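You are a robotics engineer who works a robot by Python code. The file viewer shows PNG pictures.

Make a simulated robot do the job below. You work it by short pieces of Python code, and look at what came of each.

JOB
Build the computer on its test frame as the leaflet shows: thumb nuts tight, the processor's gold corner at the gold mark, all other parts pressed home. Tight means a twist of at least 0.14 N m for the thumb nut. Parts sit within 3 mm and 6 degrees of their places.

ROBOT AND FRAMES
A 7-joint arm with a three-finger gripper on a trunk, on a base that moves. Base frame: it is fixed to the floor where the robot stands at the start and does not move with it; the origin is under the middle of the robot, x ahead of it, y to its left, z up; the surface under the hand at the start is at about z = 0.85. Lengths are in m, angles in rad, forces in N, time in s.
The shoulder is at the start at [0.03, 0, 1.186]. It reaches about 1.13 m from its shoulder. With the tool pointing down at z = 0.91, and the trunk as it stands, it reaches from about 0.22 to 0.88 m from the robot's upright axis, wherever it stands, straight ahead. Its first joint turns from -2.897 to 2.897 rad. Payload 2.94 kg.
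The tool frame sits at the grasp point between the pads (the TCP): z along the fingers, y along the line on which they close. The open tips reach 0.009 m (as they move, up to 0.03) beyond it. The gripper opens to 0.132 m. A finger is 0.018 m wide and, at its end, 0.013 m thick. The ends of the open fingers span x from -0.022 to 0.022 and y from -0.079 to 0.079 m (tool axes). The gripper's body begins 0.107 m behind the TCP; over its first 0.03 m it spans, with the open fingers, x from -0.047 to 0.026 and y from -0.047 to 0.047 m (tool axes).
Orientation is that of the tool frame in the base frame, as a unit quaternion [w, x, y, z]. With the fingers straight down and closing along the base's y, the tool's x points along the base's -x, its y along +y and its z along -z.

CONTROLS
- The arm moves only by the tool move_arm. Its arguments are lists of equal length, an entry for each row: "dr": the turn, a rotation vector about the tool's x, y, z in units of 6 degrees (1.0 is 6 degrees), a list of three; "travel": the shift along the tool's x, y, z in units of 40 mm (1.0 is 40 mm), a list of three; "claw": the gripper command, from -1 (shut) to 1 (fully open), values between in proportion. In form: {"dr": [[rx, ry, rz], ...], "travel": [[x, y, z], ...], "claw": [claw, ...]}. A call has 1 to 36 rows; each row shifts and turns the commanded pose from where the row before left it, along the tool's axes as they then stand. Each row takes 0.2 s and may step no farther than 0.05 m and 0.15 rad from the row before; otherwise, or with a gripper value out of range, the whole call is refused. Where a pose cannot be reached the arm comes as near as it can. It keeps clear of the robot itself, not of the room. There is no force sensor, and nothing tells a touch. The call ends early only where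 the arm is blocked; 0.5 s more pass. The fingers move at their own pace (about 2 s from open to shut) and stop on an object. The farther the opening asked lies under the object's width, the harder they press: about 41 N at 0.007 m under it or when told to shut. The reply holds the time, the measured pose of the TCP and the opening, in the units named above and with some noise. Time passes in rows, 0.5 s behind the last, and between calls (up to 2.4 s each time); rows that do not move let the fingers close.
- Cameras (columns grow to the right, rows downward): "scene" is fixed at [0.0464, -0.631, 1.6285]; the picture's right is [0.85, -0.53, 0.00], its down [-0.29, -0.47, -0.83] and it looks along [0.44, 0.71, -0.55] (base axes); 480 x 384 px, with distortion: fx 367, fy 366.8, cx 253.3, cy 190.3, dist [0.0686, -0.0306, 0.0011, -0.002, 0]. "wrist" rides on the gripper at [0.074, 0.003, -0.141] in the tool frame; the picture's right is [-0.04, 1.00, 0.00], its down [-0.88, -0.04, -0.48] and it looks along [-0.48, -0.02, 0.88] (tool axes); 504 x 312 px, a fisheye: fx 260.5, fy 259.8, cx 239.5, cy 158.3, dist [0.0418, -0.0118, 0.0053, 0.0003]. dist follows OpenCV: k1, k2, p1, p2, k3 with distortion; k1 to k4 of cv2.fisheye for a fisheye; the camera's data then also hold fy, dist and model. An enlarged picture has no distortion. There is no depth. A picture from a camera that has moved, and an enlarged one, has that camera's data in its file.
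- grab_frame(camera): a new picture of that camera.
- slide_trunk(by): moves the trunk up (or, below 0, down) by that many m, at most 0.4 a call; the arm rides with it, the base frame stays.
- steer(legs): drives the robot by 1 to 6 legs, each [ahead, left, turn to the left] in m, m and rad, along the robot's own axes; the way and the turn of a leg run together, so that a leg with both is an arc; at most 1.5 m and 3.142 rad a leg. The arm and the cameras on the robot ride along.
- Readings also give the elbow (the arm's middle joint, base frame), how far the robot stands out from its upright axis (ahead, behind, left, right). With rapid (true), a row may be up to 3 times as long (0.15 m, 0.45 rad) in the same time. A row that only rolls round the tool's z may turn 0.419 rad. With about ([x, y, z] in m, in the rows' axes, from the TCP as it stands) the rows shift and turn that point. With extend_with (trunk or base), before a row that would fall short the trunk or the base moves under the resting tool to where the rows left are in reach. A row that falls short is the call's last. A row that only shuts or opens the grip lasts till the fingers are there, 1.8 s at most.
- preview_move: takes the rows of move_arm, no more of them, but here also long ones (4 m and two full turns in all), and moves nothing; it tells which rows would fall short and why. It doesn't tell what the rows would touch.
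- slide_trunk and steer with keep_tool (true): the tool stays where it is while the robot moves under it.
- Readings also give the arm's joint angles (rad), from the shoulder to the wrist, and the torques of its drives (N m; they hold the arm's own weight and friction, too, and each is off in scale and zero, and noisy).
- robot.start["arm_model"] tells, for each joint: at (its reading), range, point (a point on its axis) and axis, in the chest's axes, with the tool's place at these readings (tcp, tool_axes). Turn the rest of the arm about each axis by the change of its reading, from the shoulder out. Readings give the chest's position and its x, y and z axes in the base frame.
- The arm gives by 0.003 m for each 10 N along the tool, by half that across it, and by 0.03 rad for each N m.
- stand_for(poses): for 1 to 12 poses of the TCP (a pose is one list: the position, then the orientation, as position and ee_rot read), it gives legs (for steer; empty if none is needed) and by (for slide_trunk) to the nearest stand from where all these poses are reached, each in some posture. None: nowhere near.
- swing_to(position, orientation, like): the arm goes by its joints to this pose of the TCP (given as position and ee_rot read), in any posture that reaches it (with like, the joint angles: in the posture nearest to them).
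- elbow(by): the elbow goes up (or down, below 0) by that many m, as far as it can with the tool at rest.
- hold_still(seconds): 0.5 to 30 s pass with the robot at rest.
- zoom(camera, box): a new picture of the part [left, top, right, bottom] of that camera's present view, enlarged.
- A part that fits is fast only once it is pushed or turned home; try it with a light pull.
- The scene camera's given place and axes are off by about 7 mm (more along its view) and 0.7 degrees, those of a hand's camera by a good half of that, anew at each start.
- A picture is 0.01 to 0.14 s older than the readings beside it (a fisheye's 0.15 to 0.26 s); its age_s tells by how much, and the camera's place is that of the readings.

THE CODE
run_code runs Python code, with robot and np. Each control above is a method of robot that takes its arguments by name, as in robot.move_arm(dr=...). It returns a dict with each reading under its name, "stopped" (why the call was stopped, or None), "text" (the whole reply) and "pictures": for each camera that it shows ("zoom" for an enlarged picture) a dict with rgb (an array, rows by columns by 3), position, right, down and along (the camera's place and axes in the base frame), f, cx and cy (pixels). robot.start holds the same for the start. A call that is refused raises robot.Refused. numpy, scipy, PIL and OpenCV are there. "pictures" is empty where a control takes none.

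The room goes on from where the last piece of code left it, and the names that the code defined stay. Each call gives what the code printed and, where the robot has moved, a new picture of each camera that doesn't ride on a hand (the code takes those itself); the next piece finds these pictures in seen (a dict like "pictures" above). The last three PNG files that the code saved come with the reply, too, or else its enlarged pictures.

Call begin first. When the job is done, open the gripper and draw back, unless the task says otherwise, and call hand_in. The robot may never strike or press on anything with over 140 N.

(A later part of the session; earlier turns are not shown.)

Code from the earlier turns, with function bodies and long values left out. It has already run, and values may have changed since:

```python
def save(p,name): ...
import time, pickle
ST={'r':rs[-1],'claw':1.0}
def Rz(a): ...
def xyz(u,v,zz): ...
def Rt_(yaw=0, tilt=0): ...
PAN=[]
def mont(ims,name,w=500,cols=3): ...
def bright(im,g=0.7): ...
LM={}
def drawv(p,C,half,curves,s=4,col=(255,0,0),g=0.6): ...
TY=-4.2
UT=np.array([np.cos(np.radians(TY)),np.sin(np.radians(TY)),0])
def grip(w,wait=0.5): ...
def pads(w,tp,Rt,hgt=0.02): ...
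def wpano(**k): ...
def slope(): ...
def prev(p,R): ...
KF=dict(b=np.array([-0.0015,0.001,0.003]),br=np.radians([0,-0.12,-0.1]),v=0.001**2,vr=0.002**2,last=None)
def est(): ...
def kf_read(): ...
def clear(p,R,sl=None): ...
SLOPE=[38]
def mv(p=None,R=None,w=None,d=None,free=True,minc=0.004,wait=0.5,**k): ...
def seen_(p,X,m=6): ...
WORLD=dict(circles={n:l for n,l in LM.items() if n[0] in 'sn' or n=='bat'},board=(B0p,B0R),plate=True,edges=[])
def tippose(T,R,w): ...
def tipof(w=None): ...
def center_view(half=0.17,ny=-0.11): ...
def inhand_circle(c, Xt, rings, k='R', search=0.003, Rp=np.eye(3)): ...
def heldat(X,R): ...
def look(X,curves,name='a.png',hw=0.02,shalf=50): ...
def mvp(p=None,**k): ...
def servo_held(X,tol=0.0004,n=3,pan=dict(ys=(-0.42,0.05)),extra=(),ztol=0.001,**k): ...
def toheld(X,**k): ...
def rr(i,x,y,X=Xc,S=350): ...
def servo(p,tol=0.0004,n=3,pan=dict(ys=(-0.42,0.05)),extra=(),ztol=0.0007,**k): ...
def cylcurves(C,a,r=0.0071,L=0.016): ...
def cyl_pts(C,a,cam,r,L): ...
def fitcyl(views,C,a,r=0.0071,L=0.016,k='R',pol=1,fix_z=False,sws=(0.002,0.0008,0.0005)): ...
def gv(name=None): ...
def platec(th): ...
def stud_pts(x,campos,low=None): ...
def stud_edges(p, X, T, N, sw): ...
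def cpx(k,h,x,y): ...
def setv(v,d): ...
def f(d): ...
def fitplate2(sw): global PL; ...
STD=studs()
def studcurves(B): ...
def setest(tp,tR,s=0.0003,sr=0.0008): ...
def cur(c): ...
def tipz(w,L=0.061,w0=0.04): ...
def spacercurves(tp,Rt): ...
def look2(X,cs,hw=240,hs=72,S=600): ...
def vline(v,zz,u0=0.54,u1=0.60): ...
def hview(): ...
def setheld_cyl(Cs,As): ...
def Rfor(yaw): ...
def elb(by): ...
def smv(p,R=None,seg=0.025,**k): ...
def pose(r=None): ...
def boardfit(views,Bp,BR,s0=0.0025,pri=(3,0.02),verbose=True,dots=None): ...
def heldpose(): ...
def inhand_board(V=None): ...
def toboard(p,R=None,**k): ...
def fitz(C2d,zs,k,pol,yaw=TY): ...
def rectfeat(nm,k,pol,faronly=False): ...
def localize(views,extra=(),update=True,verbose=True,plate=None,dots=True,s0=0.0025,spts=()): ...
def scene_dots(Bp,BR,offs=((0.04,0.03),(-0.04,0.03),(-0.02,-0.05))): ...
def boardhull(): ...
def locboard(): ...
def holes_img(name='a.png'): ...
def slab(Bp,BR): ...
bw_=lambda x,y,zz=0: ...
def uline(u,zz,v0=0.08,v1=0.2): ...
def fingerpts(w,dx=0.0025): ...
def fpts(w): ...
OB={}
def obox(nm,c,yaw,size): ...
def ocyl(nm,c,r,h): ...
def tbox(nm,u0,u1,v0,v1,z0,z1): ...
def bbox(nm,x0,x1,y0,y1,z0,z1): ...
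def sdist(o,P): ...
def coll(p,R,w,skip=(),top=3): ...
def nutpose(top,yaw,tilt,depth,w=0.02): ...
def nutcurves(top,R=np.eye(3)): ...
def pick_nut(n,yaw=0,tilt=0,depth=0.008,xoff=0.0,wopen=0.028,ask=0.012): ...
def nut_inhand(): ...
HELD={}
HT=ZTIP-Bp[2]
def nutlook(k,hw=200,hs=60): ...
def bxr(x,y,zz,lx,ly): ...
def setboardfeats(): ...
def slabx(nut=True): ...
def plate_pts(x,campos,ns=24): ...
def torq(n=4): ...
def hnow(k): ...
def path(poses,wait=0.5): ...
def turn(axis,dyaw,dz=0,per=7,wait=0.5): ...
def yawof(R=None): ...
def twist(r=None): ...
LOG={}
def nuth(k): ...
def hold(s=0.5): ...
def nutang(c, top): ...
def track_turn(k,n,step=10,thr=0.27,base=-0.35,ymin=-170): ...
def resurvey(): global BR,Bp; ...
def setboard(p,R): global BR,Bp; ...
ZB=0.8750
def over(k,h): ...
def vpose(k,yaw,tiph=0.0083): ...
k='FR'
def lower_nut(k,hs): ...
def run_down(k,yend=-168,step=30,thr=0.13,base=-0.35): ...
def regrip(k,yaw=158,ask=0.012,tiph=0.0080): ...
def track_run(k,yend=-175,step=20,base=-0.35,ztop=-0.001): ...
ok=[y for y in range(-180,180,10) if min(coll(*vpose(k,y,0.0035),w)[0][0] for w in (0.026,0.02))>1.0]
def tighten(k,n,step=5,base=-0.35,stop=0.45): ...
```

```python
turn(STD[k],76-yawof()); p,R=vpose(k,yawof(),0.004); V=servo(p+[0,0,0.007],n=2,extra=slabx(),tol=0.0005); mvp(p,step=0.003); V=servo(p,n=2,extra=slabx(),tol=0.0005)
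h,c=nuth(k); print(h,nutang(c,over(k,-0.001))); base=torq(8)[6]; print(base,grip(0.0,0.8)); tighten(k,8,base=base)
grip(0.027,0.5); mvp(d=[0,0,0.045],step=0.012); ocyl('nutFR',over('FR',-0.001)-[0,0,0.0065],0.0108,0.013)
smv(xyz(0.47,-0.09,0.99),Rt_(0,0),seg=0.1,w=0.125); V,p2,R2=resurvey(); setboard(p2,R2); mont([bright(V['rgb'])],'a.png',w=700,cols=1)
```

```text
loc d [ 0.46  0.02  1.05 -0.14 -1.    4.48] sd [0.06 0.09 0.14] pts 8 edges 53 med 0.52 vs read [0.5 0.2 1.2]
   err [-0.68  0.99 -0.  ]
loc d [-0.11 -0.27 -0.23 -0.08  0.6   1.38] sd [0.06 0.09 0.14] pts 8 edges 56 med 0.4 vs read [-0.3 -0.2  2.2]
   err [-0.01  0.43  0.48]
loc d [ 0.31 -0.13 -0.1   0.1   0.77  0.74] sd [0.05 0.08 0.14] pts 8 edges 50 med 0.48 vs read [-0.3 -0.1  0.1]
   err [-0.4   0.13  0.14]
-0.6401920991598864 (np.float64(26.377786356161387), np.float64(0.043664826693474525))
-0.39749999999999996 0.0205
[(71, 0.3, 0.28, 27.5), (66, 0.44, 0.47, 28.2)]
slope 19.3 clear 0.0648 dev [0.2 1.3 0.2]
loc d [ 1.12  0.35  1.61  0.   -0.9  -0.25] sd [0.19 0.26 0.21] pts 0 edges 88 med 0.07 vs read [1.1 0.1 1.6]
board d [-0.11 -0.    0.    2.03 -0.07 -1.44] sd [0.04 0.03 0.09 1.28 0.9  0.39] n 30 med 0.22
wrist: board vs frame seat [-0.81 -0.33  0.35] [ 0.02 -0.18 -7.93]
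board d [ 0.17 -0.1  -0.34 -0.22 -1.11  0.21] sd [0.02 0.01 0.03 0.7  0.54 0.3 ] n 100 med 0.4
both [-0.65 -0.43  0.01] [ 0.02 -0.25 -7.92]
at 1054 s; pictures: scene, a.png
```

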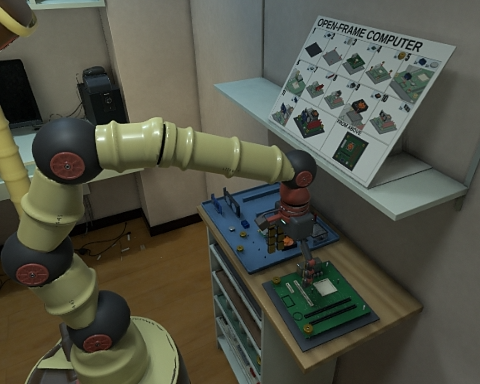

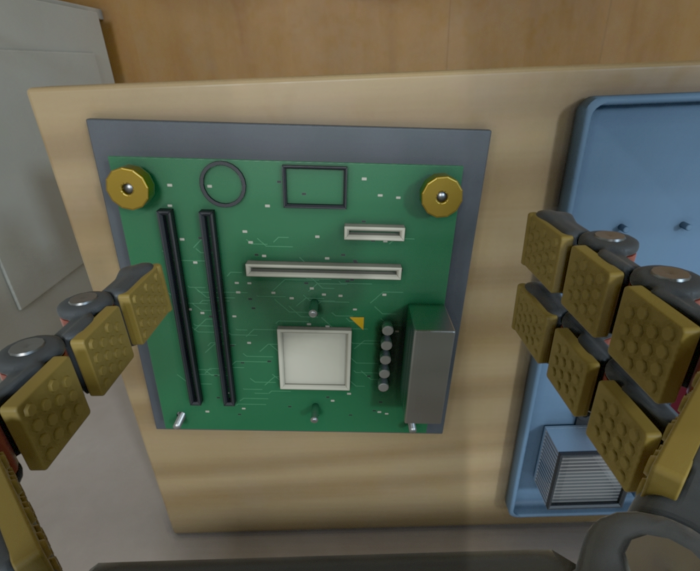

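```python
def rebuild_board_obs():
    bbox('board',-95,95,-95,95,-2,0); bbox('io',-11.8,56.8,71.8,95.2,0,32.5); bbox('caps',0.5,51.5,56.5,63.5,0,8); bbox('sock',6.5,53.5,-9.5,37.5,0,4.4)
    bbox('slot1',-67.8,67.8,-48.8,-41.2,0,6); bbox('slot2',-67.8,67.8,-71.8,-64.2,0,6); bbox('pl',-37.9,-30.1,-25.5,65.5,0,6); bbox('ps',-61.9,-54.1,31.5,65.5,0,6)
    bbox('chipf',-94.3,-70,-2.5,32.5,0,3); ocyl('ring',bw_(-82,-35,1.5),0.0125,0.003); ocyl('pinF',bw_(-11,14,8),0.0025,0.017); ocyl('pinB',bw_(71,14,8),0.0025,0.017)
rebuild_board_obs()
def gpose(C,yaw,tilt,a0,w=0.0205,y0=0.0004):
    # C: point on the nut axis at the height of the tip centre; a0: tip centre offset toward the lean side
    R=Rt_(yaw,tilt); lean=Rz(TY+yaw)@np.array([-1.,0,0])*np.sign(tilt if tilt else 1)
    return tippose(np.array(C)+lean*a0-R[:,1]*y0,R,w),R
def near(k): return [o for n,o in OB.items() if n in('board','io','caps','slot1','slot2','pinB','plate')]
def feas(k,yaw,tilt,a0,z0,obs,wo=0.0245):
    p,R=gpose(np.r_[STD[k][:2],ZB+z0],yaw,tilt,a0)
    cs=clear(p,R,15)
    if cs<0.005: return -9
    m=1
    for w in (wo,0.0205):
        F=fpts(w); P=p+F[F[:,2]>-0.035]@R.T; m=min(m,min(sdist(o,P).min() for o in obs))
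    return m*1000
def runs(ys,ok):
    out=[];s=None
    for y,o in zip(ys,ok):
        if o and s is None: s=y
        if o: e=y
        if not o and s is not None: out.append((s,e)); s=None
    if s is not None: out.append((s,e))
    return out
t=time.time()
for k in('BR','BL'):
    obs=near(k)
    for sg in(1,-1):
        ys=list(range(-110,111,5)) if sg>0 else list(range(70,291,5))
        for tilt in(18,21,24,28):
            tn=np.tan(np.radians(tilt)); sn=np.sin(np.radians(tilt))
            for nm,z0,a0 in[('cen',0.0105-0.004*sn,None),('cen',0.0085-0.004*sn,None),('off',0.009+0.0065*sn,0),('off',0.0065+0.0065*sn,0)]:
                a0=-(0.013-z0)*tn*0.5 if nm=='cen' else -0.0065/np.cos(np.radians(tilt))-(0.0105-z0)*tn
                r=[x for x in runs(ys,[feas(k,y,sg*tilt,a0,z0,obs)>0.7 for y in ys]) if x[1]-x[0]>=15]
                if r: print(k,sg*tilt,nm,round(z0*1000,1),round(a0*1000,1),r)
print(time.time()-t)
```

```text
BR 18 off 11.0 -6.7 [(-25, -10)]
BR 18 off 8.5 -7.5 [(-30, -10)]
BR 21 cen 9.1 -0.8 [(-50, -30)]
BR 21 off 11.3 -6.6 [(-45, -10)]
BR 24 off 11.6 -6.6 [(-55, -5)]
BR 28 off 12.1 -6.5 [(-80, -10), (60, 80)]
BR -18 cen 9.3 -0.6 [(145, 195)]
BR -18 off 11.0 -6.7 [(155, 205)]
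BR -18 off 8.5 -7.5 [(150, 210)]
BR -21 cen 9.1 -0.8 [(130, 195)]
BR -21 off 11.3 -6.6 [(135, 225)]
BR -21 off 8.8 -7.6 [(190, 210)]
BR -24 off 11.6 -6.6 [(125, 235)]
BR -28 cen 8.6 -1.2 [(245, 260)]
BR -28 off 12.1 -6.5 [(115, 260)]
BL 21 off 11.3 -6.6 [(-35, -15)]
BL 21 off 8.8 -7.6 [(-40, -15)]
BL 24 off 11.6 -6.6 [(-40, -15)]
BL 24 off 9.1 -7.7 [(-40, -25)]
BL 28 off 12.1 -6.5 [(-30, -15)]
BL -18 cen 9.3 -0.6 [(180, 200)]
BL -18 off 8.5 -7.5 [(175, 190)]
BL -21 cen 9.1 -0.8 [(180, 195)]
BL -21 off 11.3 -6.6 [(180, 210)]
BL -24 off 11.6 -6.6 [(180, 210)]
BL -28 off 12.1 -6.5 [(180, 205)]
11.54787540435791
at 1054 s; pictures: none, as the robot has not moved
```

```python
def pick_nut_t(n,yaw0,tilt=19,z0=0.0088,wopen=0.027):
    top=LM[n]['X']; a,m=nutang(PAN[0] if n!='nB' else PAN[4],top); yaw=yaw0+((a+19.2-yaw0+15)%30-15); print('nut angle',a,m,'yaw',yaw)
    C=np.r_[top[:2],top[2]-0.0135+z0]; p,R=gpose(C,yaw,tilt,-(0.0135-z0)*np.tan(np.radians(tilt))*0.5)
    print('coll',coll(p,R,wopen,skip=(n,)),clear(p+[0,0,0.05],R))
    smv(p+[0,0,0.05],R,seg=0.12,w=wopen); V=servo(est()[0],n=1,extra=slabx(False))
    smv(p+[0,0,0.014],step=0.012,seg=0.1); V=servo(p+[0,0,0.014],n=1,extra=slabx(False))
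    mvp(p+[0,0,0.003],step=0.005); V=servo(p+[0,0,0.003],n=2,tol=0.0006,ztol=0.002,extra=slabx(False))
    mvp(p,step=0.002,free=False); V=servo(p,n=1,extra=slabx(False))
    tp,Rt=est(); HELD.update(p=Rt.T@(top-tp),R=Rt.T@Rz(0)); c0=cur(center_view()); im0=drawv(c0,top,150,nutcurves(top),1.3)
    print('grip',grip(0.0,1.2)); del WORLD['circles'][n]; del OB[n]
    mvp(d=[0,0,0.004],step=0.002); im1=nut_inhand(); hold(3); im2=nut_inhand(); print(ST['r']['opening'])
    mont([im0,im1,im2],'a.png',w=390)
pick_nut_t('nC',-15)
```

```text
nut angle 4.646719213066144 0.06884130908887495 yaw -6.1532807869338555
coll [(0.4, 'trayfloor'), (4.2, 'table'), (6.1, 'chs')] 0.13276974734074032
slope 27.3 clear 0.1318 dev [0.4 1.1 1.6]
loc d [ 0.57  0.52  0.42 -0.01 -0.08  0.38] sd [0.14 0.11 0.22] pts 3 edges 25 med 0.31 vs read [0.5 0.3 0.1]
   err [-0.57 -0.52 -0.42]
slope 32.2 clear 0.1555 dev [-0.2  1.2 -0. ]
loc d [ 0.03  0.44 -0.14  0.5   0.15 -0.66] sd [0.14 0.08 0.19] pts 3 edges 1 med 0.36 vs read [ 0.1 -0.3 -0.1]
   err [ 0.05 -0.97  0.15]
loc d [-0.62  0.12 -0.28 -0.06  0.22  0.11] sd [0.2  0.15 0.27] pts 2 edges 1 med 0.21 vs read [-0.9 -0.6 -0.3]
   err [ 0.57 -0.28  0.28]
loc d [-0.01  0.33  0.15 -0.05  0.15  0.14] sd [0.2  0.15 0.27] pts 2 edges 1 med 0.16 vs read [-0.2 -0.4  0.1]
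   err [ 0.09 -0.37 -0.11]
loc d [ 0.19 -0.23 -0.36 -0.05  0.2   0.11] sd [0.19 0.15 0.26] pts 2 edges 1 med 0.23 vs read [-0.   1.6  0.2]
   err [-0.19  0.23  0.36]
grip 0.0208
nut shift [ 0.72  0.24 -0.24] [0.0107 0.0028] 0.67
held [ 0.02  0.77 24.55]
nut shift [-0.01  0.01  0.  ] [0.0107 0.0028] 0.67
held [ 0.01  0.77 24.55]
0.0208
at 1072 s; pictures: scene, a.png
```

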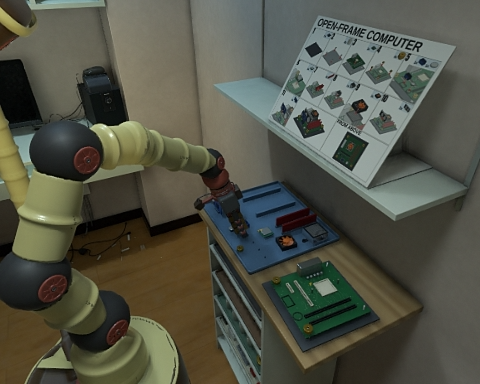

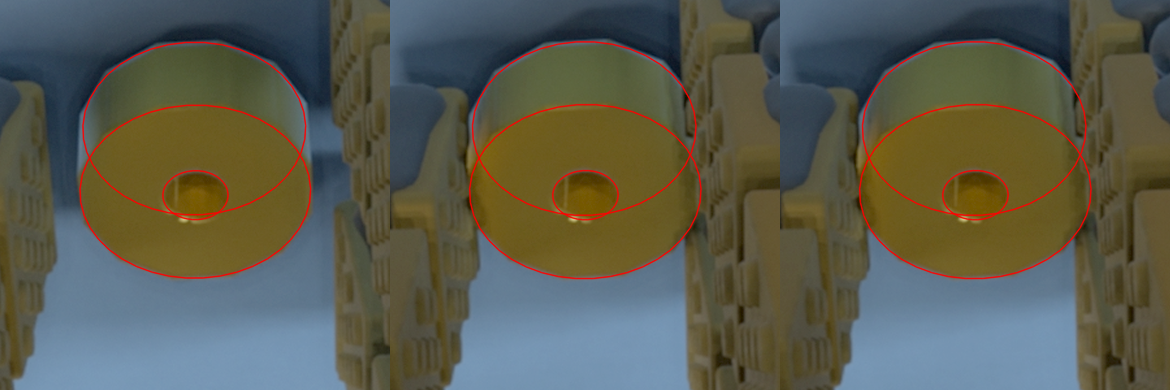

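```python
k='BR'; R=est()[1]
print([(h,coll(heldat(over(k,h),R),R,0.027),round(clear(heldat(over(k,h),R),R),4)) for h in (0.015,0.006,0.004)])
mvp(d=[0,0,0.045],step=0.012)
smv(heldat(xyz(0.49,-0.21,0.917),R),seg=0.15); elb(-0.04)
smv(heldat(over(k,HT+0.004)-UT*0.03,R),seg=0.06); V=servo(est()[0],n=1,extra=slabx()); im=nut_inhand()
toheld(over(k,HT+0.002),step=0.008); V=servo_held(over(k,HT+0.002),extra=slabx())
c,ps=nutlook(k)
```

```text
[(0.015, [(10.3, 'slot2'), (11.6, 'slot1'), (16.3, 'board')], 0.0157), (0.006, [(1.3, 'slot2'), (5.3, 'slot1'), (7.3, 'board')], 0.0196), (0.004, [(-0.7, 'slot2'), (5.2, 'slot1'), (5.3, 'board')], 0.0206)]
slope 28.5 clear 0.1254 dev [ 1.2 -2.8 -1.7]
slope 23.5 [0.59, -0.49, 0.908, 1.559, 0.175, 0.871, -0.501] None
slope 24.7 clear 0.0442 dev [-0.4  1.6 -0.2]
loc d [ 0.15  0.07  0.13  0.89 -0.47 -1.59] sd [0.06 0.06 0.1 ] pts 8 edges 59 med 0.22 vs read [ 0.3 -0.5  0.2]
   err [-0.15 -0.07 -0.13]
nut shift [-0.04 -0.01  0.02] [0.0107 0.0028] 0.82
held [-0.04  0.76 24.56]
loc d [ 0.01 -0.72  1.09  0.8  -0.06 -0.13] sd [0.09 0.06 0.11] pts 3 edges 55 med 0.16 vs read [0.  0.4 0.4]
   err [-0.02  1.27 -1.47]
loc d [-0.63  0.5   0.2   0.41  0.13 -0.11] sd [0.09 0.06 0.11] pts 3 edges 55 med 0.16 vs read [-0.4  0.4  0.1]
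   err [ 0.65 -0.32 -0.42]
loc d [-0.32  0.11 -0.4   0.14  0.01 -0.3 ] sd [0.08 0.06 0.11] pts 3 edges 54 med 0.14 vs read [ 0.5 -1.1  0.2]
   err [ 0.5  -0.28  0.4 ]
at 1087 s; pictures: scene, a.png
```

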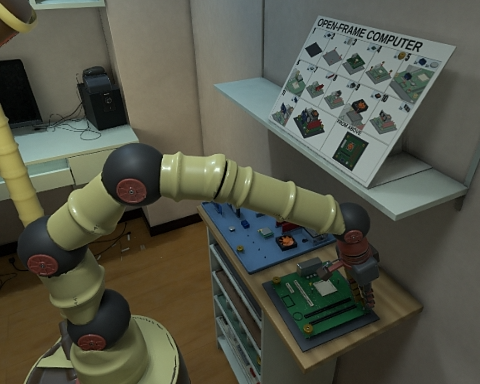

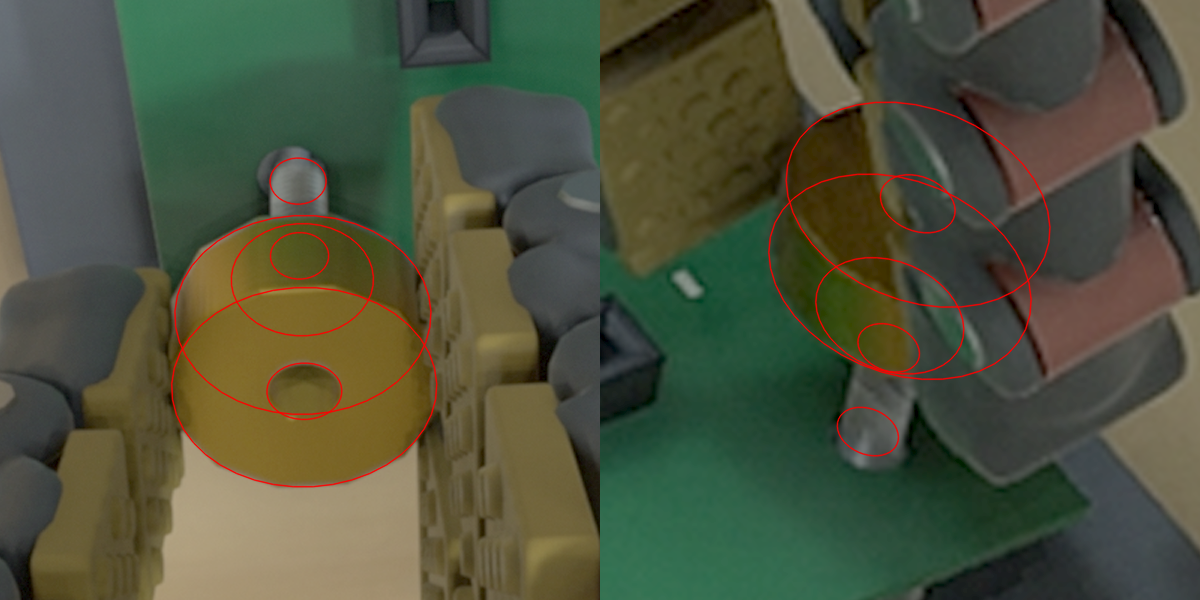

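```python
lower_nut(k,(HT-0.001,HT-0.0035,0.0063)); im0=nut_inhand()
print(grip(0.027,0.8)); HELD.clear(); V=servo(est()[0],n=1,extra=slabx()); h,c=nuth(k); print('h',h,nutang(c,over(k,0.0027)))
mont([im0,bright(c['rgb'])],'a.png',w=400,cols=2)
obs=near(k)
for tilt in(24,26,28,30):
    tn=np.tan(np.radians(tilt)); sn=np.sin(np.radians(tilt))
    for zc in(0.0095,0.0085,0.0075,0.0065):
        z0=zc+0.0065*sn; a0=-0.0065/np.cos(np.radians(tilt))-((zc+0.013)/2-z0)*tn; ys=list(range(-100,20,2))
        print(tilt,zc,round(z0*1000,1),round(a0*1000,1),runs(ys,[feas(k,y,tilt,a0,z0,obs,0.0255)>0.5 for y in ys]))
```

```text
err [ 0.09 -0.16  0.66]
[-0.09  0.16 10.85] [ -0.02 -22.98 -21.83 -11.17   0.4    0.06  -0.41]
   err [-0.41  0.67 -0.29]
[ 0.41 -0.67  9.3 ] [  0.17 -22.65 -21.85 -11.36   0.31  -0.12  -0.35]
   err [-0.11  0.34  0.11]
[ 0.11 -0.34  6.19] [ -0.16 -22.48 -21.92 -10.77   0.43   0.04  -0.38]
nut shift [-0.01 -0.    0.  ] [0.0107 0.0028] 0.65
held [-0.05  0.76 24.57]
0.0273
loc d [ 0.12 -0.02  0.24  0.19  0.34 -0.06] sd [0.08 0.05 0.1 ] pts 3 edges 52 med 0.16 vs read [-0.5  0.6  0.3]
   err [-0.12  0.02 -0.24]
h 2.5349693551728336 (np.float64(27.692171626979302), np.float64(0.04129552356200767))
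24 0.0095 12.1 -6.7 [(-58, -4)]
24 0.0085 11.1 -6.9 [(-58, -4)]
24 0.0075 10.1 -7.2 [(-60, -8)]
24 0.0065 9.1 -7.4 []
26 0.0095 12.3 -6.7 [(-68, -4)]
26 0.0085 11.3 -6.9 [(-72, -6)]
26 0.0075 10.3 -7.2 []
26 0.0065 9.3 -7.4 []
28 0.0095 12.6 -6.7 [(-80, -2)]
28 0.0085 11.6 -6.9 [(-82, -6)]
28 0.0075 10.6 -7.2 []
28 0.0065 9.6 -7.5 []
30 0.0095 12.8 -6.6 [(-88, -6)]
30 0.0085 11.8 -6.9 []
30 0.0075 10.8 -7.2 []
30 0.0065 9.7 -7.5 []
at 1095 s; pictures: scene, a.png
```

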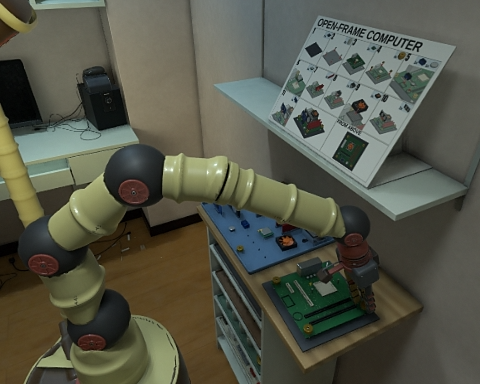

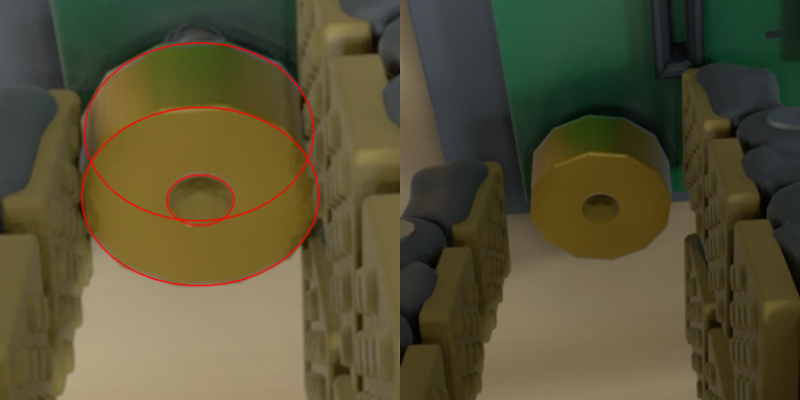

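```python
CFG=dict(k='BR',tilt=28,z0=0.0123,a0=-0.0068,y1=-13,y2=-73,wo=0.0258,dz=0.0012)
def P_(yaw,dz=None):
    c=CFG; return gpose(np.r_[STD[c['k']][:2],ZB+c['z0']+(c['dz'] if dz is None else dz)],yaw,c['tilt'],c['a0'],y0=0.0)
def arc(ya,yb,per=6,wait=0,dz=None):
    n=int(np.ceil(abs(yb-ya)/per)); path([P_(ya+(yb-ya)*i/n,dz) for i in range(1,n+1)],wait)
mvp(d=[0,0,0.012]); elb(-0.03); print([round(clear(*P_(y),slope()+3),4) for y in(-13,-43,-63,-73)],coll(*P_(-13),0.0258),coll(*P_(-73),0.0258))
p,R=P_(-13); mv(p+[0,0,0.012],R,w=0.0258); V=servo(p+[0,0,0.012],n=1,extra=slabx())
mvp(p,step=0.004); V=servo(p,n=3,extra=slabx(),tol=0.0004)
h,c=nuth(k); print('h',h,nutang(c,over(k,h/1000)))
c,ps=look2(over(k,0),nutcurves(over(k,h/1000))+pads(0.0258,*est()),240,72)
```

```text
slope 19.5 [0.469, -0.243, 1.005, 1.145, 0.12, 0.922, -0.346] None
[0.0601, 0.0337, 0.0121, 0.0059] [(2.8, 'board'), (2.9, 'slot2'), (6.3, 'slot1')] [(2.8, 'board'), (13.7, 'slot2'), (20.1, 'plate')]
loc d [-0.39 -0.12  1.27  0.14 -1.15  1.73] sd [0.12 0.06 0.09] pts 3 edges 53 med 0.27 vs read [-0.5 -0.8 -0.4]
   err [ 0.21 -0.56 -3.1 ]
loc d [ 0.03  0.29 -0.7   0.   -0.39  0.63] sd [0.08 0.04 0.08] pts 3 edges 48 med 0.25 vs read [-0.5 -0.4 -0.6]
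   err [-0.17 -0.46  0.72]
loc d [-0.21 -0.07 -0.31  0.09 -0.29  0.34] sd [0.08 0.05 0.09] pts 2 edges 48 med 0.29 vs read [-1.5  0.4  0.5]
   err [0.05 0.05 0.5 ]
h 2.49982210935773 (np.float64(28.50543893633217), np.float64(0.0425495246577341))
at 1103 s; pictures: scene, a.png
```

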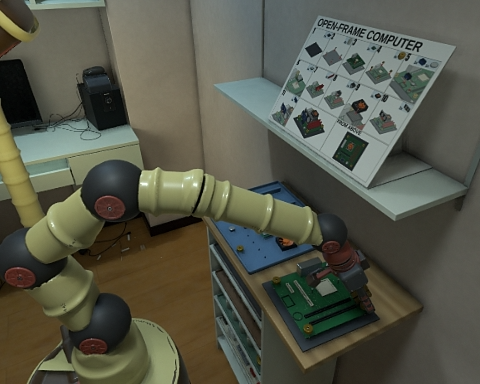

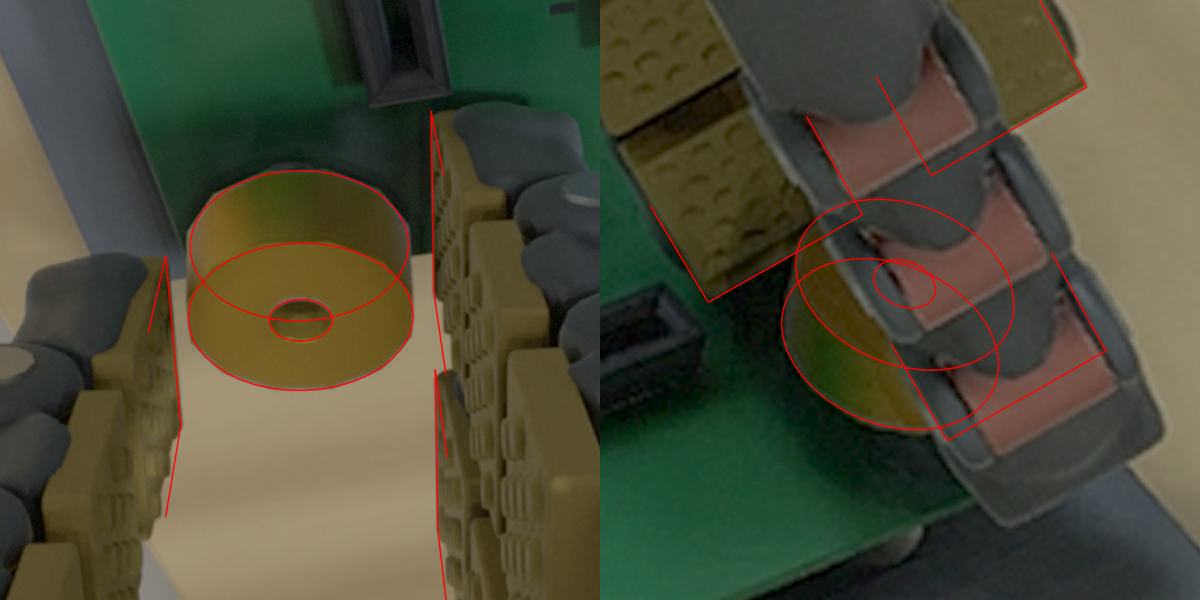

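```python
CFG.update(y1=-9,y2=-69); LOG[k]=[]
def stroke(look=False,press=0.0,hz=0.002):
    c=CFG; kk=c['k']; ims=[]; ang=[]
    def snap():
        if look: v=cur(center_view()); ims.append(bright(v['rgb'])); ang.append(round(float(nutang(v,over(kk,hz))[0]),1))
    o=grip(0.0,0.5 if look else 0); snap()
    arc(c['y1'],c['y2'],dz=c['dz']-press); t=twist()+0.35; o2=ST['r']['opening']; dev=(pose()[0]-est()[0])*1000; snap()
    grip(c['wo'],0); snap(); arc(c['y2'],c['y1'],per=7.5); LOG[kk].append((c['y1']-c['y2'],round(t,2),o,o2))
    if look: print('tq',round(t,2),'open',o,o2,'dev',dev.round(1),'angles',ang)
    return ims
def check():
    c=CFG; hold(); KF['v']+=0.0006**2; V=servo(P_(c['y1'])[0],n=2,extra=slabx(),tol=0.0006,verbose=False); h,v=nuth(c['k']); a=nutang(v,over(c['k'],h/1000))[0]
    print('total',sum(x[0] for x in LOG[c['k']]),'h',round(h,2),'angle',round(a,1),'slope',round(slope()),'tq',[x[1] for x in LOG[c['k']][-6:]]); return h,a,v
arc(-13,-9,wait=0.5); ims=stroke(True,0.001); check(); ims+=stroke(True,0.0005); check()
mont(ims,'a.png',w=330)
```

```text
tq 0.01 open 0.0217 0.0217 dev [ 1.8 -1.5  2. ] angles [16.9, 21.2, 20.0]
   err [-0.07 -0.46 -1.49]
   err [-0.49 -0.19  0.27]
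total 60 h 2.3 angle 23.1 slope 24 tq [0.01]
tq 0.05 open 0.0202 0.0202 dev [-0.2 -1.   0.5] angles [21.5, 23.8, 17.2]
   err [-0.84  0.51 -0.88]
   err [ 0.02 -0.28 -0.28]
total 120 h 2.18 angle 23.5 slope 25 tq [0.01, 0.05]
at 1121 s; pictures: scene, a.png
```

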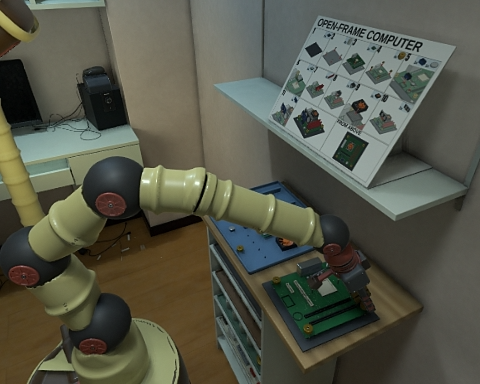

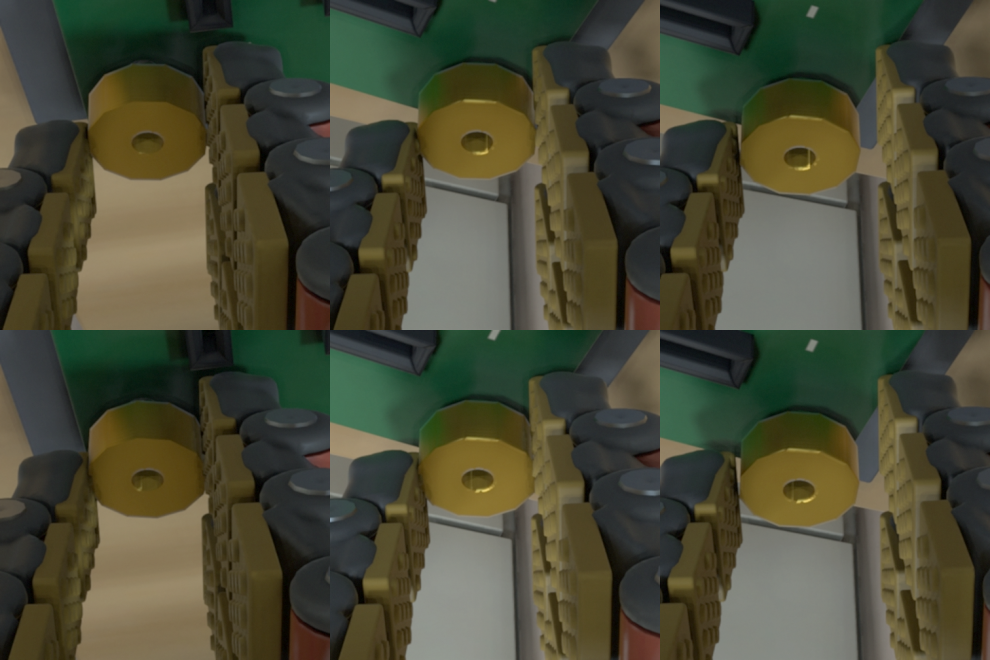

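```python
CFG.update(corr=np.zeros(3),wo=0.027)
def P_(yaw,dz=None):
    c=CFG; p,R=gpose(np.r_[STD[c['k']][:2],ZB+c['z0']+(c['dz'] if dz is None else dz)],yaw,c['tilt'],c['a0'],y0=0.0)
    return p+c.get('corr',0)*(yaw-c['y1'])/(c['y2']-c['y1']),R
def calend():
    c=CFG; grip(c['wo'],0); arc(c['y1'],c['y2'],wait=0.5); sv={a:np.copy(b) for a,b in KF.items()}; KF['v']=0.001**2; KF['vr']=0.002**2
    e0=est()[0]; V=wpano(ys=(-0.42,0.05)); tp,tR=localize(V,slabx(),update=False); c['corr']=-(tp-e0); print('corr',(c['corr']*1000).round(2))
    KF['v'],KF['vr']=float(sv['v']),float(sv['vr']); arc(c['y2'],c['y1'],wait=0.5)
calend(); print(coll(*P_(-9,0),0.027),coll(*P_(-20,0),0.027))
t=time.time()
for i in range(3):
    for j in range(4): stroke()
    h,a,v=check(); CFG['dz']=max(h,0)*0.0005
    if slope()>27: 
        mvp(d=[0,0,0.008]); elb(-0.04); check(); check()
print(time.time()-t); save(v,'a.png')
```

```text
loc d [ 0.24  2.24  0.52 -1.45  3.14  3.79] sd [0.1  0.15 0.23] pts 3 edges 26 med 0.44 vs read [-0.6 -0.   0.6]
corr [-0.24 -2.24 -0.52]
[(1.5, 'board'), (1.6, 'slot2'), (4.9, 'slot1')] [(1.4, 'board'), (4.3, 'slot2'), (8.1, 'slot1')]
   err [ 0.21 -0.17  0.23]
total 360 h 1.73 angle 22.8 slope 26 tq [0.01, 0.05, 0.01, 0.04, -0.01, -0.03]
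   err [-0.26  1.02 -0.71]
   err [0.82 0.01 0.46]
total 600 h 1.11 angle 24.8 slope 28 tq [-0.01, -0.03, 0.07, -0.03, 0.03, -0.03]
slope 22.5 [0.473, -0.377, 1.114, 1.22, 0.169, 0.716, -0.344] None
   err [-0.44 -0.24 -5.73]
   err [ 0.35 -0.05 -3.43]
total 600 h 1.05 angle 24.2 slope 23 tq [-0.01, -0.03, 0.07, -0.03, 0.03, -0.03]
   err [ 0.43 -0.07 -3.43]
   err [-0.48  0.28 -0.77]
total 600 h 1.17 angle 24.7 slope 23 tq [-0.01, -0.03, 0.07, -0.03, 0.03, -0.03]
   err [-0.18  0.15 -0.16]
total 840 h 0.61 angle 24.7 slope 25 tq [0.03, -0.03, -0.1, 0.07, 0.04, 0.0]
241.5950493812561
at 1214 s; pictures: scene, a.png
```

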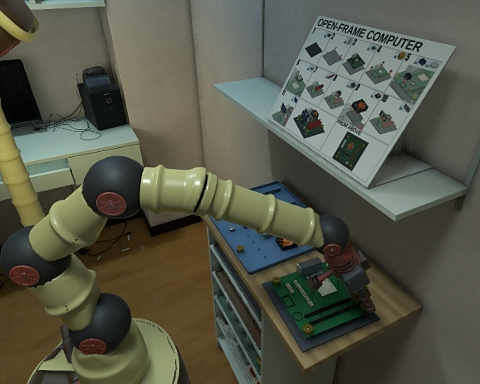

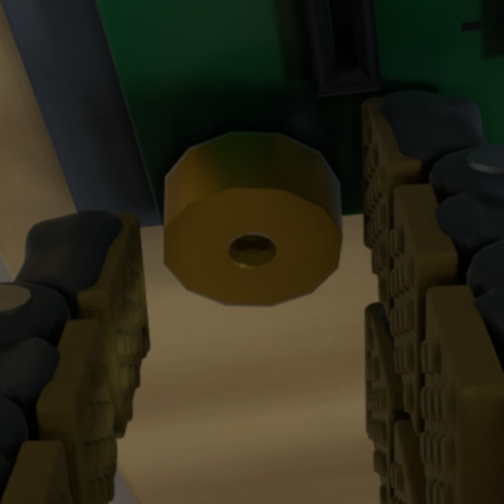

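```python
for n in (5,5):
    for j in range(n): stroke()
    h,a,v=check(); CFG['dz']=0.0
print(slope(),clear(*P_(-69),slope()))
def stroke_track(step=12,hz=-0.001):
    c=CFG; kk=c['k']; out=[]; base=torq(4)[6]; o=grip(0.0,0.5); y=c['y1']; ims=[]
    def ang(): v=cur(center_view()); ims.append(bright(v['rgb'])); return (nutang(v,over(kk,hz))[0]-y)%30
    prev=ang(); tot=0
    while y>c['y2']+0.1:
        y2=max(y-step,c['y2']); arc(y,y2); st=y-y2; y=y2; t=(twist()+torq(2)[6]*2)/3-base; a=ang(); d=(a-prev+9)%30-9; prev=a; tot+=d; out.append((round(float(t),2),round(d),ST['r']['opening']))
    grip(c['wo'],0); arc(c['y2'],c['y1'],per=7.5); LOG[kk].append((round(c['y1']-c['y2']-tot),out[-1][0])); print('base',round(base,2),out,'slip',round(tot)); return ims
ims=stroke_track(); ims=stroke_track(); check(); mont(ims,'a.png',w=260,cols=6)
```

```text
err [-0.29  0.09 -0.45]
total 1140 h -0.0 angle 27.6 slope 26 tq [0.0, 0.02, -0.01, -0.09, 0.01, 0.17]
   err [ 0.91  0.2  -0.88]
   err [-0.24 -0.66  0.08]
total 1440 h -0.52 angle 11.1 slope 28 tq [0.17, -0.11, -0.11, 0.04, -0.04, 0.1]
28.31578469451499 0.009404479179402042
base -0.29 [(-0.06, 20, 0.0211), (0.0, 9, 0.02), (-0.0, 2, 0.0208), (0.02, 8, 0.0208), (-0.04, 7, 0.0208)] slip 46
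base -0.31 [(-0.03, 9, 0.0203), (0.09, 6, 0.0203), (0.08, 4, 0.0203), (0.04, -4, 0.0203), (0.05, 18, 0.0203)] slip 32
   err [-1.14  0.3   0.27]
   err [0.08 0.51 0.04]
total 1482 h -0.6 angle 10.7 slope 29 tq [-0.11, 0.04, -0.04, 0.1, -0.04, 0.05]
at 1312 s; pictures: scene, a.png
```

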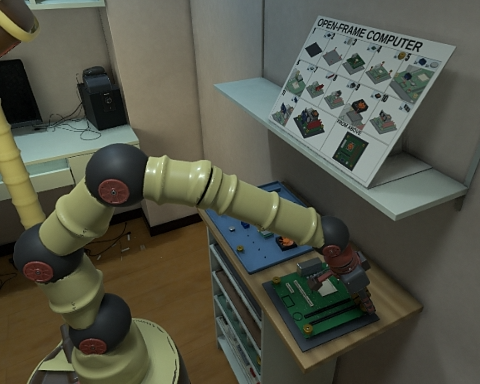

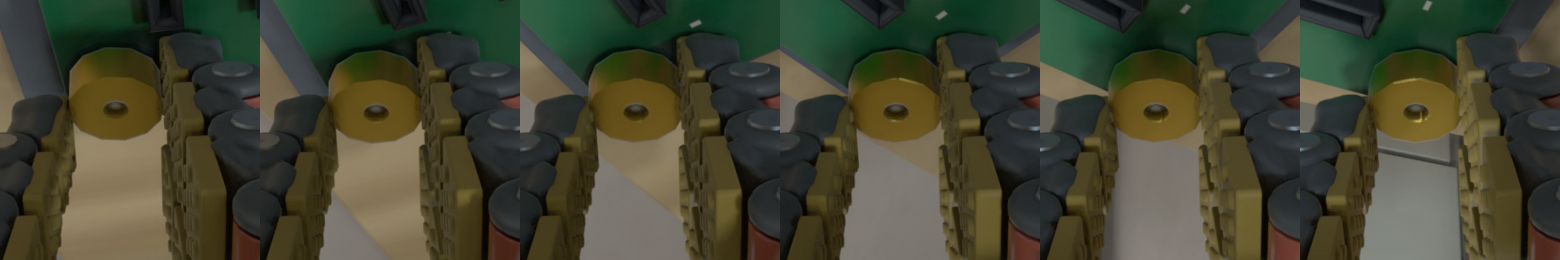

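```python
t=time.time()
def feas(k,yaw,tilt,a0,z0,obs,wo=0.0245):
    p,R=gpose(np.r_[STD[k][:2],ZB+z0],yaw,tilt,a0)
    if clear(p,R,20)<0.005: return -9
    m=1
    for w in (wo,0.0205):
        F=fpts(w); P=p+F[F[:,2]>-0.035]@R.T; m=min(m,min(sdist(o,P).min() for o in obs))
    return m*1000
for kk in('BR','BL'):
    obs=near(kk)
    for sg in(1,-1):
        ys=list(range(-120,121,3)) if sg>0 else list(range(60,301,3))
        for tilt in(16,18,20,22,25,28,31):
            tn=np.tan(np.radians(tilt)); sn=np.sin(np.radians(tilt)); best=[]
            for z0 in(0.009,0.008,0.007,0.006,0.005):
                a0=-(0.0125-z0)*tn*0.5
                r=[x for x in runs(ys,[feas(kk,y,sg*tilt,a0,z0,obs)>0.3 for y in ys]) if x[1]-x[0]>=9]
                if not r: break
                best.append((z0*1000,r))
            if best: print(kk,sg*tilt,best)
print(time.time()-t)
```

```text
BR 20 [(9.0, [(-45, -30)])]
BR 22 [(9.0, [(-54, -30)])]
BR -16 [(9.0, [(159, 195)]), (8.0, [(159, 195)]), (7.0, [(156, 198)])]
BR -18 [(9.0, [(144, 195)]), (8.0, [(144, 198)]), (7.0, [(189, 198)])]
BR -20 [(9.0, [(135, 198)]), (8.0, [(183, 198)])]
BR -22 [(9.0, [(129, 198)]), (8.0, [(189, 198)])]
BR -25 [(9.0, [(237, 249)])]
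BR -28 [(9.0, [(237, 258)]), (8.0, [(243, 258)])]
BR -31 [(9.0, [(237, 264)])]
BL 18 [(9.0, [(-24, -12)]), (8.0, [(-24, -12)]), (7.0, [(-27, -15)]), (6.0, [(-27, -15)]), (5.0, [(-27, -18)])]
BL 20 [(9.0, [(-27, -12)]), (8.0, [(-27, -12)]), (7.0, [(-27, -15)]), (6.0, [(-27, -18)])]
BL 22 [(9.0, [(-24, -12)]), (8.0, [(-24, -15)]), (7.0, [(-24, -15)])]
BL -18 [(9.0, [(180, 201)]), (8.0, [(180, 201)])]
BL -20 [(9.0, [(180, 198)])]
BL -22 [(9.0, [(180, 195)])]
17.745426893234253
at 1312 s; pictures: none, as the robot has not moved
```

```python
mvp(d=-est()[1][:,2]*0.03,step=0.01); smv(xyz(0.48,-0.2,0.965),Rt_(-9,0),seg=0.08); elb(-0.04)
mv(None,Rt_(-90,0),rstep=0.14); mv(None,Rt_(-166,0),rstep=0.14); print(ST['r']['joint angles'])
CFG.update(tilt=-17.5,z0=0.0078,a0=-0.0007,y1=-165,y2=-191,wo=0.026,dz=0.0,corr=np.zeros(3))
for y in(-165,-178,-191): print(y,coll(*P_(y),0.026),round(clear(*P_(y),22),4),round(clear(P_(y)[0]+[0,0,0.008],P_(y)[1],22),4))
p,R=P_(-165)
smv(p-UT*0.03+[0,0,0.025],R,seg=0.05,w=0.026); V=servo(est()[0],n=1,extra=slabx()); print(ST['r']['joint angles'])
print(prev(P_(-191)[0]-KF['b'],P_(-191)[1])['text']); mont([bright(V['rgb'])],'a.png',w=700,cols=1)
```

```text
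slope 21.6 clear 0.0579 dev [-1.4  1.8  0.4]
slope 16.1 [0.496, -0.347, 0.941, 1.251, -0.005, 1.304, -0.262] None
[0.497, -0.337, 0.908, 1.281, -0.002, 1.286, 2.475]
-165 [(1.3, 'slot2'), (4.2, 'board'), (8.7, 'slot1')] 0.015 0.0105
-178 [(1.6, 'board'), (4.9, 'slot2'), (7.8, 'slot1')] 0.0174 0.013
-191 [(0.7, 'board'), (8.3, 'slot2'), (11.0, 'slot1')] 0.0161 0.0117
slope 21.2 clear 0.0342 dev [-0.8 -1.8  0.9]
loc d [ 0.05 -0.   -0.86 -1.53 -2.07  2.95] sd [0.1  0.07 0.13] pts 12 edges 95 med 0.5 vs read [ 0.4  0.7 -1.2]
   err [-0.05  0.    0.86]
[0.545, -0.234, 0.956, 1.218, 0.246, 0.979, 2.292]
every row is in reach
at 1329 s; pictures: scene, a.png
```

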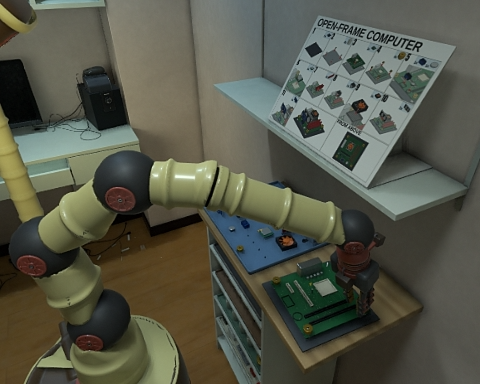

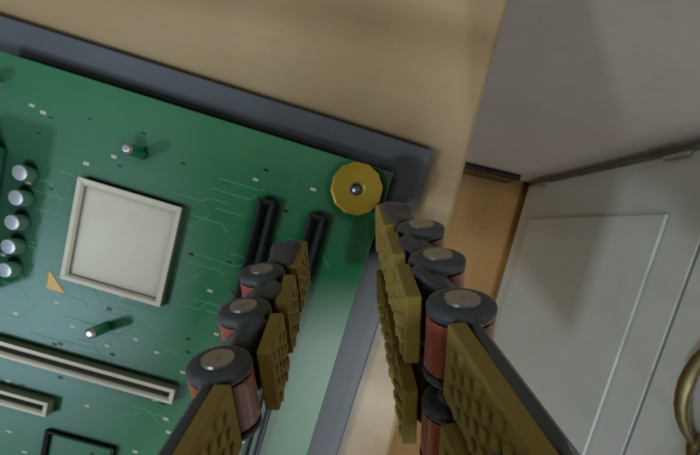

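```python
p,R=P_(-165)
print(est()[0].round(4),p.round(4),slope())
smv(p+[0,0,0.016],R,step=0.01,w=0.026)
V=servo(p+[0,0,0.016],n=1,extra=slabx(False))
mvp(p+[0,0,0.007],step=0.005); V=servo(p+[0,0,0.007],n=2,extra=slabx(False),tol=0.0006,ztol=0.002)
c,ps=look2(over('BR',-0.0006),nutcurves(over('BR',-0.0006)),hw=200)
```

```text
[ 0.5643 -0.2562  0.936 ] [ 0.5947 -0.2574  0.9113] 21.153812255379705
slope 21.2 clear 0.0068 dev [-1.3 -1.4  0.6]
loc d [-0.15  0.05  0.    0.44  0.51  2.43] sd [0.13 0.08 0.16] pts 6 edges 51 med 0.35 vs read [ 0.8  1.  -0.4]
   err [ 0.57  0.39 -0.19]
loc d [ 0.21 -0.73 -0.32 -0.15  0.14  1.61] sd [0.11 0.07 0.15] pts 6 edges 43 med 0.36 vs read [ 0.6  0.6 -0.6]
   err [-0.14  0.99  0.27]
loc d [ 0.76  0.45 -0.03  0.22 -0.02  0.78] sd [0.1  0.07 0.15] pts 6 edges 45 med 0.32 vs read [ 0.5  1.2 -0.7]
   err [-0.81 -0.21  0.  ]
at 1334 s; pictures: scene, a.png
```

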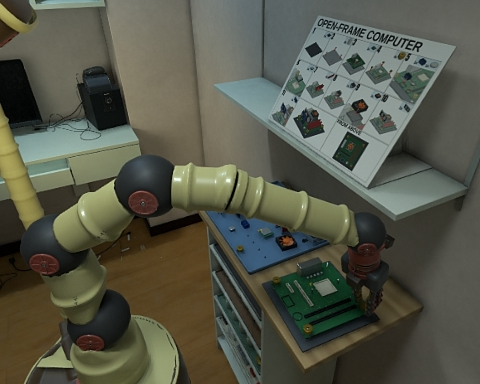

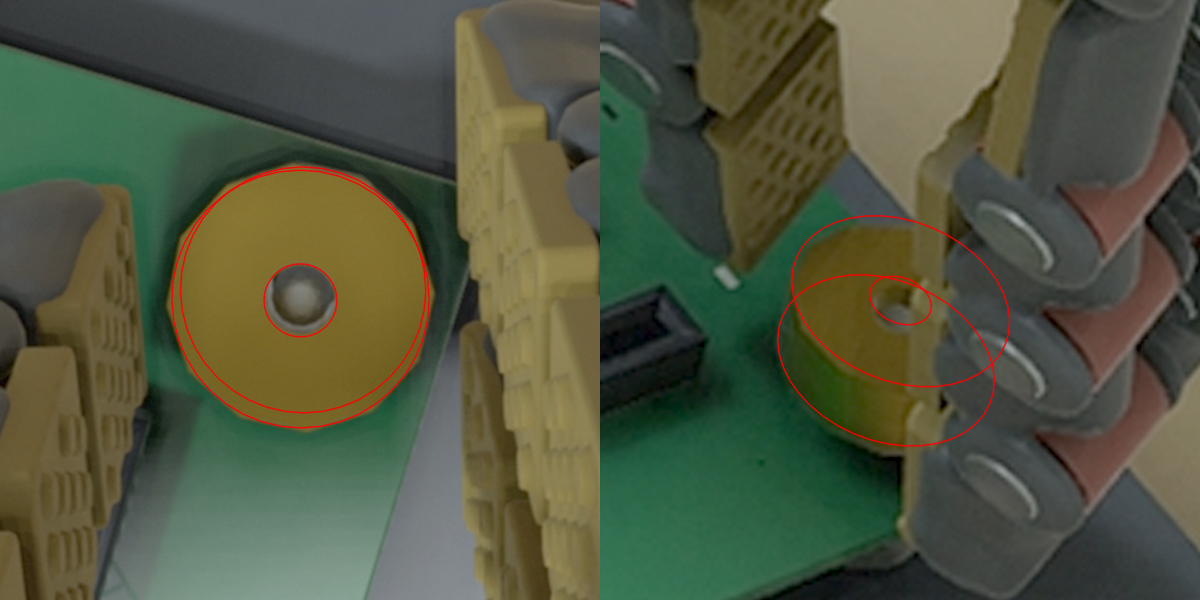

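```python
mvp(p,step=0.003,free=False); V=servo(p,n=2,extra=slabx(False),tol=0.0005,ztol=0.001)
calend()
h,a,v=check()
ims=stroke_track(step=13)
mont([bright(v['rgb'])]+ims,'a.png',w=400,cols=4)
```

```text
loc d [-0.18  0.55  0.33  0.27  0.01  0.3 ] sd [0.09 0.07 0.15] pts 6 edges 33 med 0.34 vs read [ 0.   0.4 -0.6]
   err [ 0.18 -0.55 -0.33]
loc d [-0.13 -0.43  0.21 -0.13 -0.28  0.23] sd [0.09 0.07 0.15] pts 6 edges 39 med 0.32 vs read [ 1.   0.6 -0.1]
   err [ 0.27  0.45 -0.29]
loc d [ 1.26  0.97  0.54  0.55  0.38 -1.18] sd [0.22 0.13 0.3 ] pts 1 edges 20 med 0.25 vs read [0.1 0.8 0.6]
corr [-1.26 -0.97 -0.54]
   err [-0.75 -0.33  0.66]
   err [ 0.18 -0.55  0.18]
total 1482 h -6.56 angle 11.7 slope 23 tq [-0.11, 0.04, -0.04, 0.1, -0.04, 0.05]
base -0.4 [(0.15, 3, 0.0203), (0.14, 2, 0.0203)] slip 5
at 1351 s; pictures: scene, a.png
```

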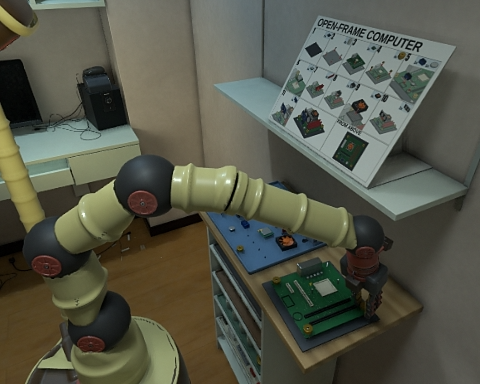

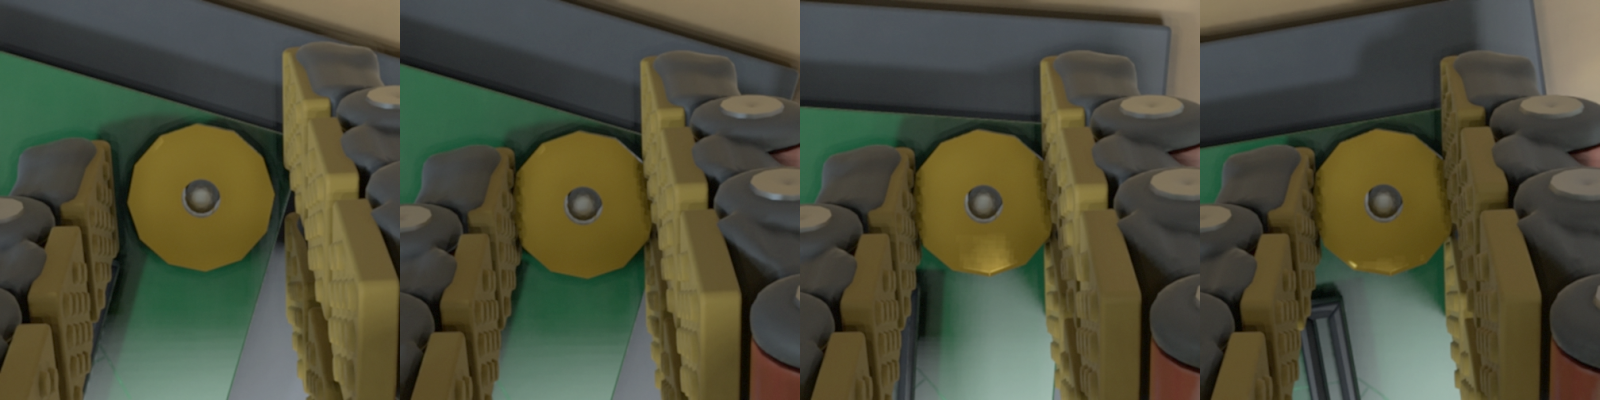

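```python
for i in range(3):
    SLOPE[0]=slope()+2
    ims=stroke_track(step=13); print('slope',round(slope(),1),round(clear(*est(),slope()),4))
h,a,v=check()
mont([bright(v['rgb'])]+ims,'a.png',w=400,cols=4)
```

```text
base -0.37 [(0.15, 6, 0.0205), (0.15, 9, 0.0205)] slip 14
slope 22.9 0.015
base -0.41 [(0.19, 0, 0.0204), (0.14, 16, 0.0204)] slip 17
slope 23.2 0.015
base -0.38 [(0.2, 8, 0.0201), (0.15, -8, 0.0201)] slip -1
slope 23.0 0.015
   err [0.63 1.12 0.01]
   err [ 0.14  0.41 -0.2 ]
total 1551 h -4.63 angle 2.6 slope 23 tq [-0.04, 0.05, 0.14, 0.15, 0.14, 0.15]
at 1381 s; pictures: scene, a.png
```

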